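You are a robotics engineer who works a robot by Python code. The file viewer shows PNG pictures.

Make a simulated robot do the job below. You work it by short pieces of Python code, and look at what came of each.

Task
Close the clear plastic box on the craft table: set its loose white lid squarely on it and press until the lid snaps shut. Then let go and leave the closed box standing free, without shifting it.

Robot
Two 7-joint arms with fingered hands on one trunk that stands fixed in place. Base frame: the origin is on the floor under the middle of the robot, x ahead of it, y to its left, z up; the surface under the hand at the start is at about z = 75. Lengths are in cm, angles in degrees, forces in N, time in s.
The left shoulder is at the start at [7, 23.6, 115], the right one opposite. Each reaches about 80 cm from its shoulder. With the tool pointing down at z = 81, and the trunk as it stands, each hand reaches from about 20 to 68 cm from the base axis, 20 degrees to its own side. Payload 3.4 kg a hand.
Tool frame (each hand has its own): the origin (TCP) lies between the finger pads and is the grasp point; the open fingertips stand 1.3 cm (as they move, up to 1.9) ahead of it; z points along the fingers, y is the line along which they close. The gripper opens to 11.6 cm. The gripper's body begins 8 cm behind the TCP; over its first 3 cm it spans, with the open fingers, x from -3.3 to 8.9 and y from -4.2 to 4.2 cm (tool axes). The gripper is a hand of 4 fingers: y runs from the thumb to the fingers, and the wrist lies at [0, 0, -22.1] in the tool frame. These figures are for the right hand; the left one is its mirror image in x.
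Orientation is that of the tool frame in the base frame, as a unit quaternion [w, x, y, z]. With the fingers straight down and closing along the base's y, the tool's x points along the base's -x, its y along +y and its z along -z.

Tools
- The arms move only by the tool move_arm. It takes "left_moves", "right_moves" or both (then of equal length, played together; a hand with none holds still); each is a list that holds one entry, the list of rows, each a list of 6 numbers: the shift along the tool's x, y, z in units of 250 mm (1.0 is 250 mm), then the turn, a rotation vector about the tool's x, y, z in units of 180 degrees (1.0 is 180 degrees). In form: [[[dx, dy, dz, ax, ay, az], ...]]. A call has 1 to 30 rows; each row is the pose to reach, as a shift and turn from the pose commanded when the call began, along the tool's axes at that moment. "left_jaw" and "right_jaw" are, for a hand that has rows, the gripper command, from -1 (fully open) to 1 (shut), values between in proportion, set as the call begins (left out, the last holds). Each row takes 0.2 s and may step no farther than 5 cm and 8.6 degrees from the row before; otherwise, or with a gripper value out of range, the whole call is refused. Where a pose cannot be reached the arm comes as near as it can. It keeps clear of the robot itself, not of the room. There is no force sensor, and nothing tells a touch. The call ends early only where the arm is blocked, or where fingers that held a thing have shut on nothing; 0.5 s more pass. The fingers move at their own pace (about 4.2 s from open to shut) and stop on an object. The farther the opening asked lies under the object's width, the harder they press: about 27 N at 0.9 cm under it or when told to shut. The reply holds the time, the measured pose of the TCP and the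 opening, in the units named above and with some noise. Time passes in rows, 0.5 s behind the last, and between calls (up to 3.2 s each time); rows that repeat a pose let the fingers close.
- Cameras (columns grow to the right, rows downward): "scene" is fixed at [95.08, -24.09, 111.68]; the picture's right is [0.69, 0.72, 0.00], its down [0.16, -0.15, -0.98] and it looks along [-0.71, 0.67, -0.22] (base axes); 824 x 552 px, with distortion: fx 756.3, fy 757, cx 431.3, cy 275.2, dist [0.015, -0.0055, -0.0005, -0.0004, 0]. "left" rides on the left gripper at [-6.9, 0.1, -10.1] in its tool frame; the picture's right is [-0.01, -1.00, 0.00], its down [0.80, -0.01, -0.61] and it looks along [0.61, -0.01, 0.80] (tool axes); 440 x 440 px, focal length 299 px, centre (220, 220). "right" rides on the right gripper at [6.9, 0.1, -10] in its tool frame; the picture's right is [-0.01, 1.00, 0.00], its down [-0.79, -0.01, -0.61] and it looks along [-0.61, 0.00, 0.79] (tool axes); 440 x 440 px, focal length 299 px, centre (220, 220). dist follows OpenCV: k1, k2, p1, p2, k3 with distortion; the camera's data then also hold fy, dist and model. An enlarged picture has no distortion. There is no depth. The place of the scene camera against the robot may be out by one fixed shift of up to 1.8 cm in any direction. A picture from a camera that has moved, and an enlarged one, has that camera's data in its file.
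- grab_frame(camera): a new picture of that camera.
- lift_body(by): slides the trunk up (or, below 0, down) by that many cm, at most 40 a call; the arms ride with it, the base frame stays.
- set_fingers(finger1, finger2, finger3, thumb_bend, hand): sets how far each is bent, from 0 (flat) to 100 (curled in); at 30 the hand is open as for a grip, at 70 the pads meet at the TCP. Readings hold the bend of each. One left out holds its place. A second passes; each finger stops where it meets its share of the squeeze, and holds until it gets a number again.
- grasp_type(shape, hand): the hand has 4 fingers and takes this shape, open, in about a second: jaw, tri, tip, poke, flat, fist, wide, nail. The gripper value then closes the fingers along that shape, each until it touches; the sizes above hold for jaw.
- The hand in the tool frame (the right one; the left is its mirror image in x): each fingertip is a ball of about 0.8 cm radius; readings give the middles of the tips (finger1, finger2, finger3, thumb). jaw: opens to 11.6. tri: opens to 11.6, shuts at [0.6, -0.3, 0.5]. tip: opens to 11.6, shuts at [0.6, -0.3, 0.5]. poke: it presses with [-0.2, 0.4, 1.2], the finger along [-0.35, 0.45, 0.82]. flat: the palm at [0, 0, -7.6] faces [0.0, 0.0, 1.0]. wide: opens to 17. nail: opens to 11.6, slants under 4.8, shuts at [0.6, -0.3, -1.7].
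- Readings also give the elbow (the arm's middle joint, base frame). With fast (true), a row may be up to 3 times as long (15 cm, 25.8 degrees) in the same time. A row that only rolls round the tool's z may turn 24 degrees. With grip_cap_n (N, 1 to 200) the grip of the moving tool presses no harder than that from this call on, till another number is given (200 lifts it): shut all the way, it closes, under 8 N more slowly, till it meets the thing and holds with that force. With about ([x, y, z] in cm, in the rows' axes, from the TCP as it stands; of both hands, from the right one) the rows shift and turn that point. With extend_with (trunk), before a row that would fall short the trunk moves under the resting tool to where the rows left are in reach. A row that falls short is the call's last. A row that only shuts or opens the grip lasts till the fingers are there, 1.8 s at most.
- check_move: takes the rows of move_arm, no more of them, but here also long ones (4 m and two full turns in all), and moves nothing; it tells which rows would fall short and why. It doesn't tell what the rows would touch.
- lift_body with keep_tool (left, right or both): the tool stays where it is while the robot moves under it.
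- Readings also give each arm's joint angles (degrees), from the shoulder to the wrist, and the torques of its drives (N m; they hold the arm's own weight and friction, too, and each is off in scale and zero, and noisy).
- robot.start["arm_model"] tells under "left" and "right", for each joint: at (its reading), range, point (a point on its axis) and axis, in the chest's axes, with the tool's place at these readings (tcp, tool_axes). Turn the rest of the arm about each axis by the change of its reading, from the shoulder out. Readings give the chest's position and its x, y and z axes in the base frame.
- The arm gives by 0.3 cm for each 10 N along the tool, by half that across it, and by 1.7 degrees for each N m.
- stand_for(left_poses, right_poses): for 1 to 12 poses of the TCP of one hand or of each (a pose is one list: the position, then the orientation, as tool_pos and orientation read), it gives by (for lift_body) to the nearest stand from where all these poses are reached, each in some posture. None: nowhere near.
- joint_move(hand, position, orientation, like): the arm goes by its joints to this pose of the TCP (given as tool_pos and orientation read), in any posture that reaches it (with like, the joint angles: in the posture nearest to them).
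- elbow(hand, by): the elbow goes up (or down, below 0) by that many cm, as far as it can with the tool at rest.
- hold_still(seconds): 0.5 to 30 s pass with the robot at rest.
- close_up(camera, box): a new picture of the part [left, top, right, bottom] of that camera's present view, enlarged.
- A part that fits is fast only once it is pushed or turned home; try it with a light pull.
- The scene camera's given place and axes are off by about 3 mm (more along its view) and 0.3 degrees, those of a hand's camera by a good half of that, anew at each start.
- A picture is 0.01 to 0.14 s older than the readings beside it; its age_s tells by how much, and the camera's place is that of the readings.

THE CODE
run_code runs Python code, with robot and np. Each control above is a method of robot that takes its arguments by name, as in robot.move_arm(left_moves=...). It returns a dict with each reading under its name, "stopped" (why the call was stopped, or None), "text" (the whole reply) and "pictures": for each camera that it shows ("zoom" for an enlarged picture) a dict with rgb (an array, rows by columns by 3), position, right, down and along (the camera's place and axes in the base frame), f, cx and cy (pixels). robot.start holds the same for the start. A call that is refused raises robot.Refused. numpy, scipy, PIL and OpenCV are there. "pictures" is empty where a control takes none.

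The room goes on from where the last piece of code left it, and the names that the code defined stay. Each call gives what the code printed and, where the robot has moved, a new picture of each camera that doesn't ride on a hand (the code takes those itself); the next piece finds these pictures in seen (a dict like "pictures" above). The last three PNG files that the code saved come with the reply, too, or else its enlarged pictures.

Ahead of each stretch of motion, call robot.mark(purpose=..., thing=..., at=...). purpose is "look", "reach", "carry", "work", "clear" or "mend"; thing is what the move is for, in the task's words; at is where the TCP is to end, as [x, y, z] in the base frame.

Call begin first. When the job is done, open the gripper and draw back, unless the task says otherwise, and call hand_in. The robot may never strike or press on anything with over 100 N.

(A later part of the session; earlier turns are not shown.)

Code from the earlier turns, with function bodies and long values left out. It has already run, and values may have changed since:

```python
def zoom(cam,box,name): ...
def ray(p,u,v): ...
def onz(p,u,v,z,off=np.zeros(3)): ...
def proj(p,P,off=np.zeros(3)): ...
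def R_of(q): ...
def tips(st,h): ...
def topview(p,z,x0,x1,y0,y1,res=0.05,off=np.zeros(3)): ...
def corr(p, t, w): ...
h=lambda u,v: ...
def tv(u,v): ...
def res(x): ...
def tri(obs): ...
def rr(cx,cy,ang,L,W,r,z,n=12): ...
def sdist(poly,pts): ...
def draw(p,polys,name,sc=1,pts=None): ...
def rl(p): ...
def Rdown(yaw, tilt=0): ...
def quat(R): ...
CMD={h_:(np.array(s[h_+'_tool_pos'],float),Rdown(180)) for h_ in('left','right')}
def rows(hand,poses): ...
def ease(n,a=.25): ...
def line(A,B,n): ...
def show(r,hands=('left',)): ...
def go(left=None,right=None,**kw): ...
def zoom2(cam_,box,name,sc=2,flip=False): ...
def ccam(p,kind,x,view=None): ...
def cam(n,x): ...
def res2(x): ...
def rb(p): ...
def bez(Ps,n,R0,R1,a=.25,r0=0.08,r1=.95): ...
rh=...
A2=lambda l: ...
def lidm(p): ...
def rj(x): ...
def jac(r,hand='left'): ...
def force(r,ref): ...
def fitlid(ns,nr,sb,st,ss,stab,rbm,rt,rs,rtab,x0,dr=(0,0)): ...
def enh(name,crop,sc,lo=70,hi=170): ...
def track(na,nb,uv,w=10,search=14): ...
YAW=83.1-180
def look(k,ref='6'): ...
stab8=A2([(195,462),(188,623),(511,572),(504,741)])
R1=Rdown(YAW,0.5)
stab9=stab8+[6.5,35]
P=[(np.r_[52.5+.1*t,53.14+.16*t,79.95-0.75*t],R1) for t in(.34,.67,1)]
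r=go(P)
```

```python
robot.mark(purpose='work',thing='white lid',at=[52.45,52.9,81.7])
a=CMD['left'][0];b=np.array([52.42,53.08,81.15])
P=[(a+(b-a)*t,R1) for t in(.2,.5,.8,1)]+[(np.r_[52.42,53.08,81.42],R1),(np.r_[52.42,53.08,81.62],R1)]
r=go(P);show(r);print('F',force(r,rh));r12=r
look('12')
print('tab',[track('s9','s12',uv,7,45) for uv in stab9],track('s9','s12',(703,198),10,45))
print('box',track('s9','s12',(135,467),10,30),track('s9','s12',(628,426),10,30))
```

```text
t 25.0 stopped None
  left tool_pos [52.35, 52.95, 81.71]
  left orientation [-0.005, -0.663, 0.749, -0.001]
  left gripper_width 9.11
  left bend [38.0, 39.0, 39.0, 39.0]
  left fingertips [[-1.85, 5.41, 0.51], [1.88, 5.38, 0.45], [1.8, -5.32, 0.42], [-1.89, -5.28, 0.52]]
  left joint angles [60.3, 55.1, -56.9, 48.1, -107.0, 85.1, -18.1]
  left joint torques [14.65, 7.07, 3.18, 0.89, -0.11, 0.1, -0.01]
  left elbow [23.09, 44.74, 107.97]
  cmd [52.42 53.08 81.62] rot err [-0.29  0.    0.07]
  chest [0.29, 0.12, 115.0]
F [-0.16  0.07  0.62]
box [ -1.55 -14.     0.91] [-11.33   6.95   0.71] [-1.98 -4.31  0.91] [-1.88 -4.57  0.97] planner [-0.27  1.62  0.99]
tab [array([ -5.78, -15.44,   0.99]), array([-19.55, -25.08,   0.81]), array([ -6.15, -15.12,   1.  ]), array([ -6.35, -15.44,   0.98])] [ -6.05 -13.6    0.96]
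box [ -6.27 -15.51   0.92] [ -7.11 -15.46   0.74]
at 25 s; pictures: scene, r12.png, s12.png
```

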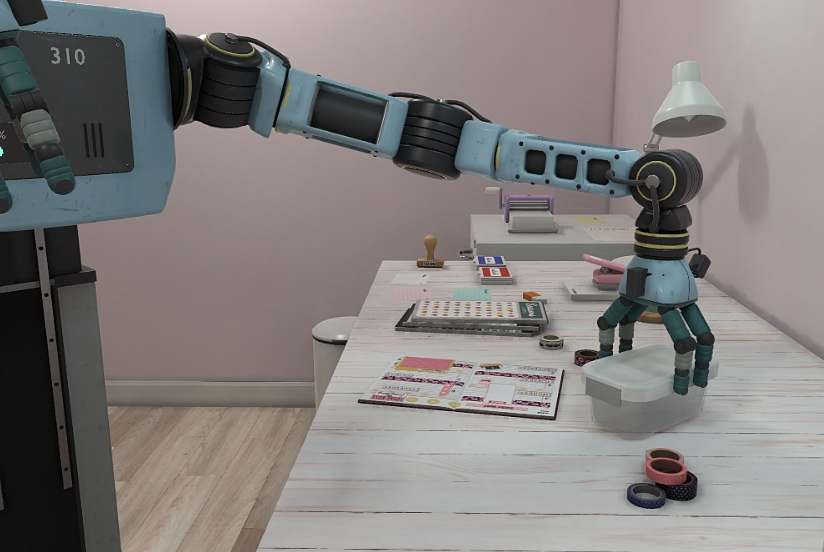

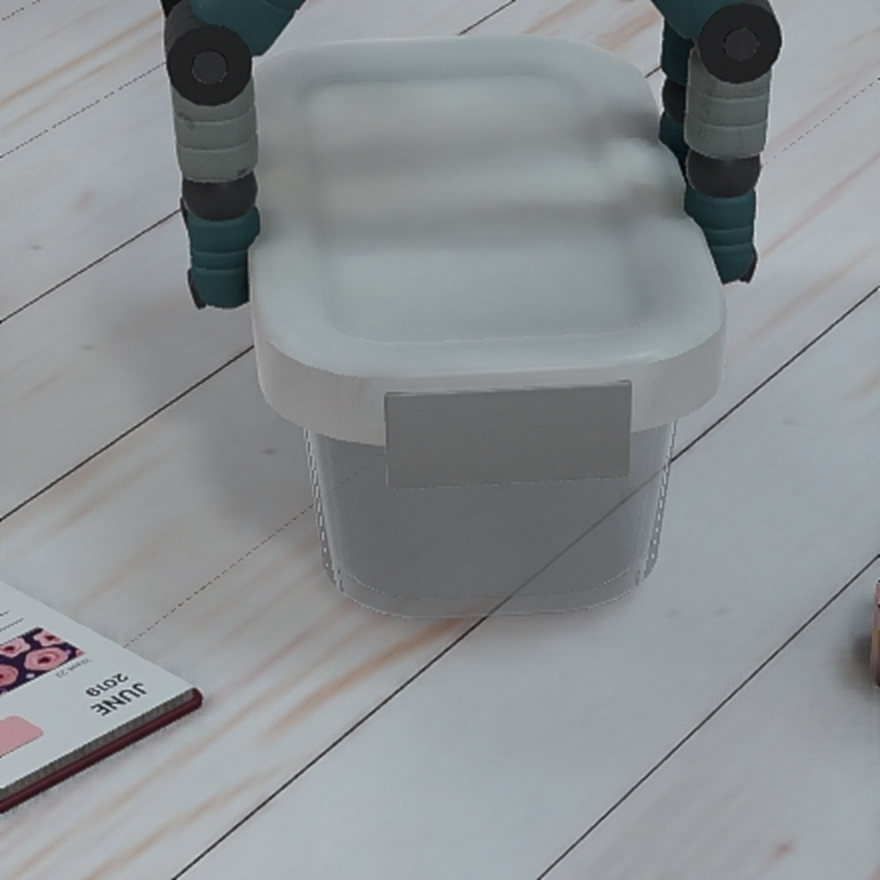

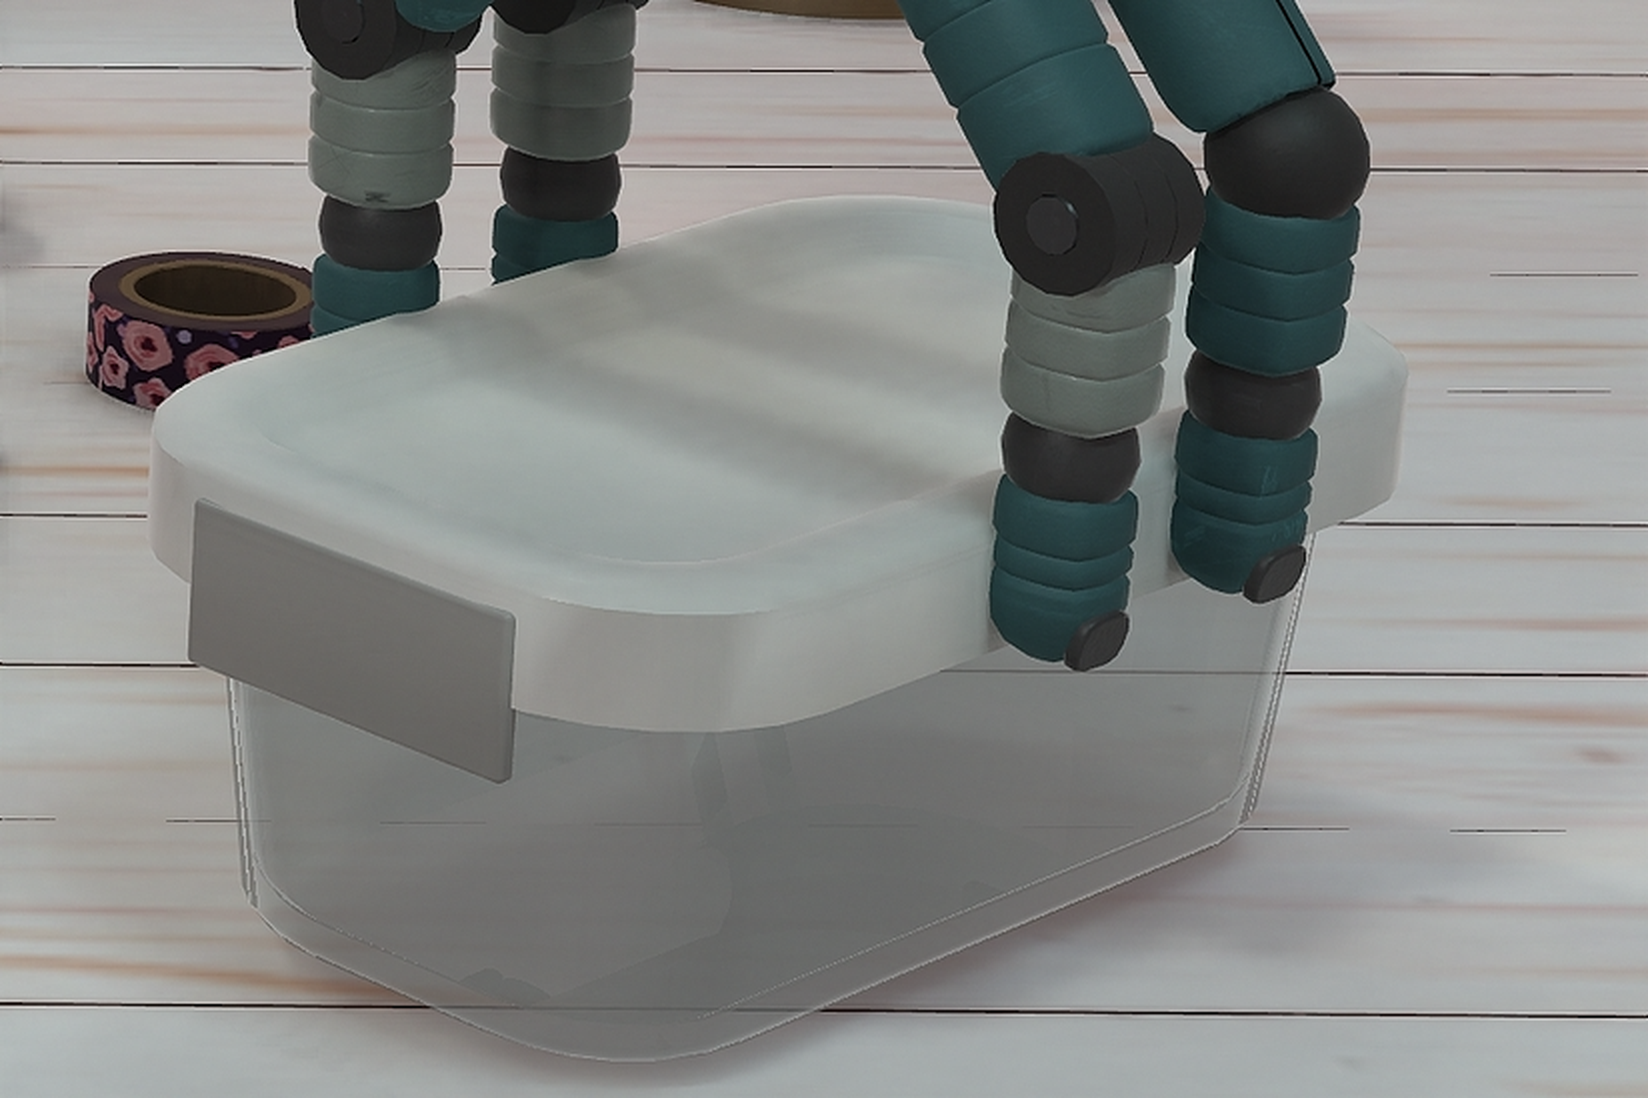

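```python
robot.mark(purpose='carry',thing='closed clear plastic box',at=[52.45,52.95,81.25])
r=go([(np.r_[52.46,53.08,81.38],R1),(np.r_[52.49,53.08,81.2],R1),(np.r_[52.49,53.08,81.1],R1)]);show(r);Fz=force(r,rh);print('F',Fz)
zoom2('scene',[565,322,745,442],'s13')
d=track('s9','s13',stab9[2],7,45);print('tab vs seated',d)
if abs(d[1])<3:
    robot.mark(purpose='clear',thing='closed clear plastic box',at=[45.0,48.0,97.0])
    r=go([CMD['left']],left_jaw=-1);print(r['left_gripper_width'])
    if r['left_gripper_width']>11.2:
        a=CMD['left'][0]
        r=go(bez([a,a+[0,0,9],[50,51.3,94],[45,48,97]],11,R1,R1));show(r)
look('14')
print('tab',[track('s9','s14',uv,7,45) for uv in stab9],track('s9','s14',(703,198),10,45))
```

```text
t 26.0 stopped None
  left tool_pos [52.32, 52.89, 81.34]
  left orientation [-0.004, -0.663, 0.749, -0.004]
  left gripper_width 9.11
  left bend [38.0, 39.0, 39.0, 39.0]
  left fingertips [[-1.85, 5.41, 0.51], [1.88, 5.38, 0.45], [1.8, -5.32, 0.42], [-1.89, -5.28, 0.52]]
  left joint angles [60.1, 54.5, -56.9, 47.0, -107.1, 84.4, -18.6]
  left joint torques [12.06, 6.29, 2.7, 0.94, 0.13, 0.02, 0.07]
  left elbow [23.11, 44.4, 107.75]
  cmd [52.49 53.08 81.1 ] rot err [0.04 0.15 0.07]
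  chest [0.25, 0.1, 115.01]
F [ 0.31 -0.84 -3.82]
tab vs seated [-2.82 -2.1   1.  ]
11.58
t 29.9 stopped None
  left tool_pos [44.94, 47.98, 97.13]
  left orientation [-0.005, -0.663, 0.749, -0.003]
  left gripper_width 11.54
  left bend [30.0, 29.0, 30.0, 30.0]
  left fingertips [[-1.93, 6.58, 0.49], [1.88, 6.6, 0.49], [1.92, -6.65, 0.53], [-1.91, -6.59, 0.46]]
  left joint angles [62.8, 77.7, -50.6, 89.4, -95.3, 102.6, 2.2]
  left joint torques [9.7, 7.0, 4.07, 0.31, -0.03, -0.11, 0.01]
  left elbow [14.98, 50.0, 112.99]
  cmd [45. 48. 97.] rot err [-0.12  0.16  0.07]
  chest [0.25, 0.11, 115.01]
box [ 12.02 -12.1    0.7 ] [-1.04 -0.76  0.82] [-0.13  1.05  0.87] [-0.06 -1.05  0.99] planner [0.08 0.46 0.99]
tab [array([-2.89, -1.63,  0.99]), array([-2.91, -1.88,  0.99]), array([-2.97, -2.18,  1.  ]), array([-2.98, -2.09,  0.99])] [-5.09  8.07  0.87]
at 30 s; pictures: scene, s13.png, r14.png, s14.png
```

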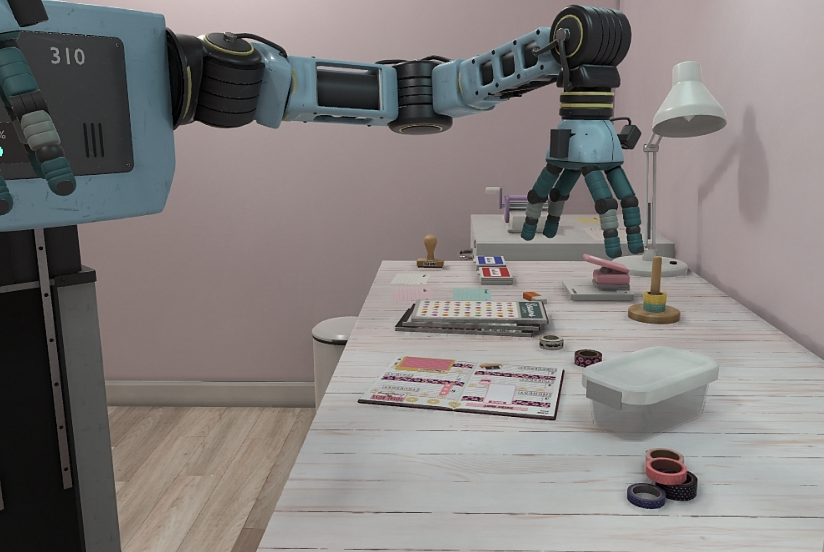

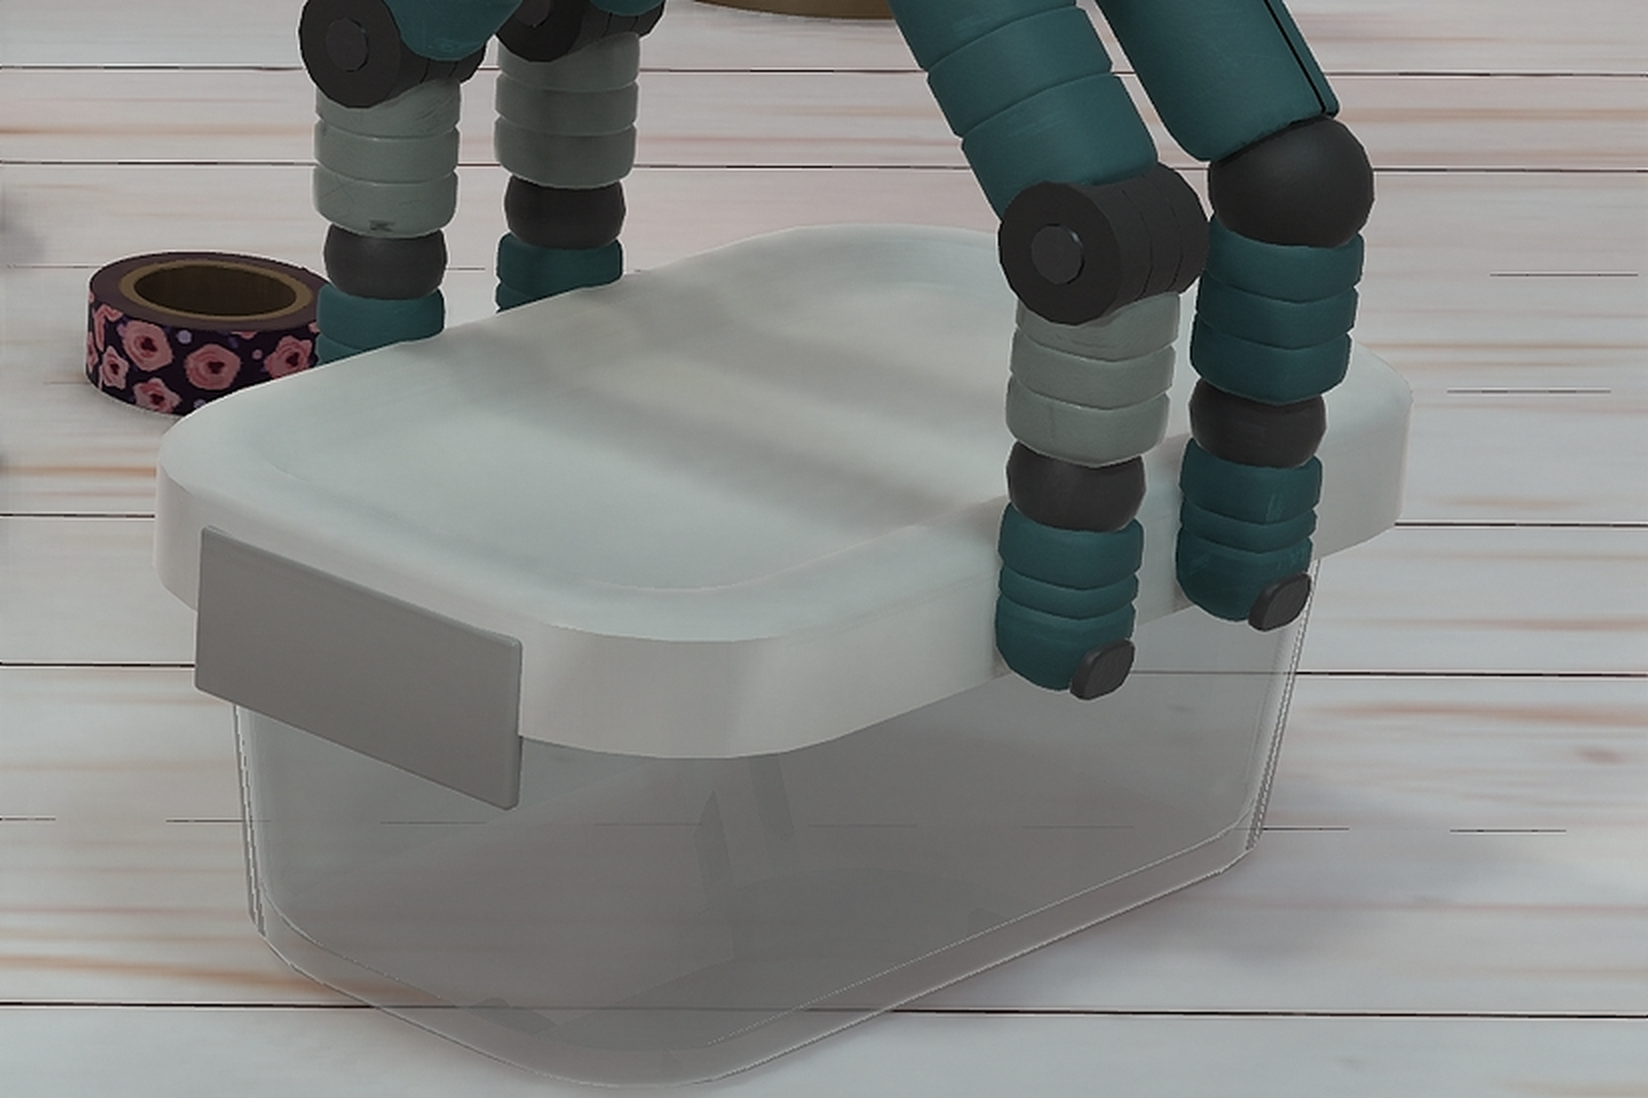

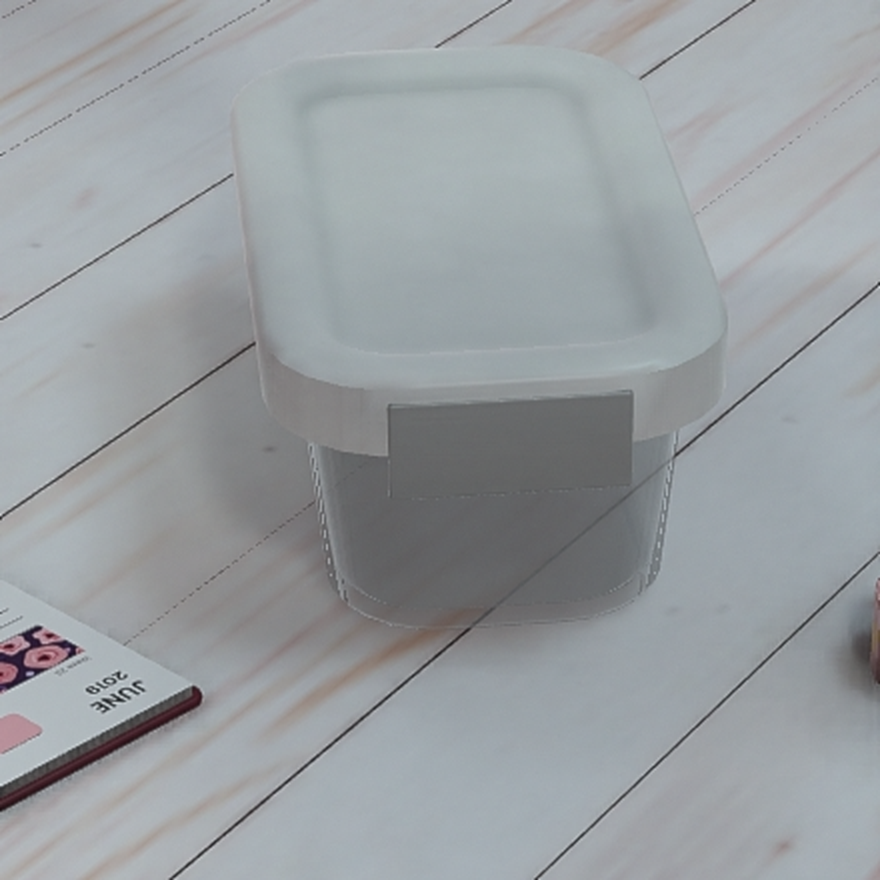

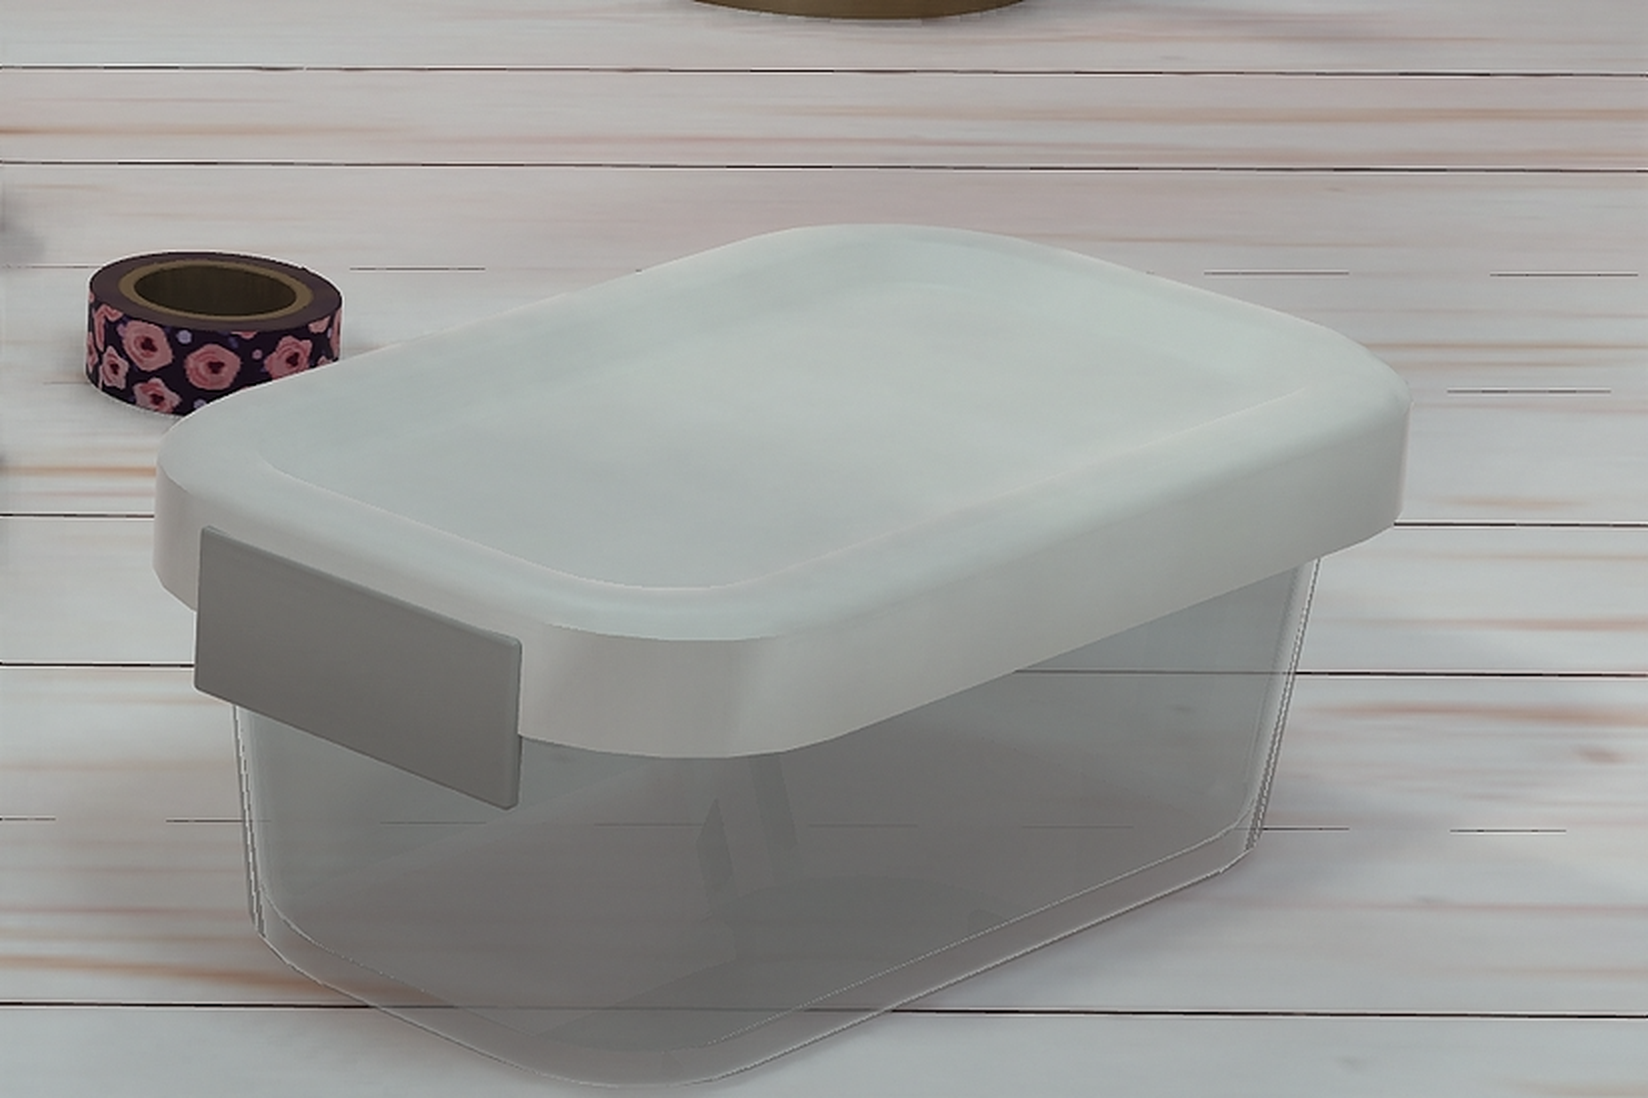

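Request:
hand_in()

```text
Handed in.
```

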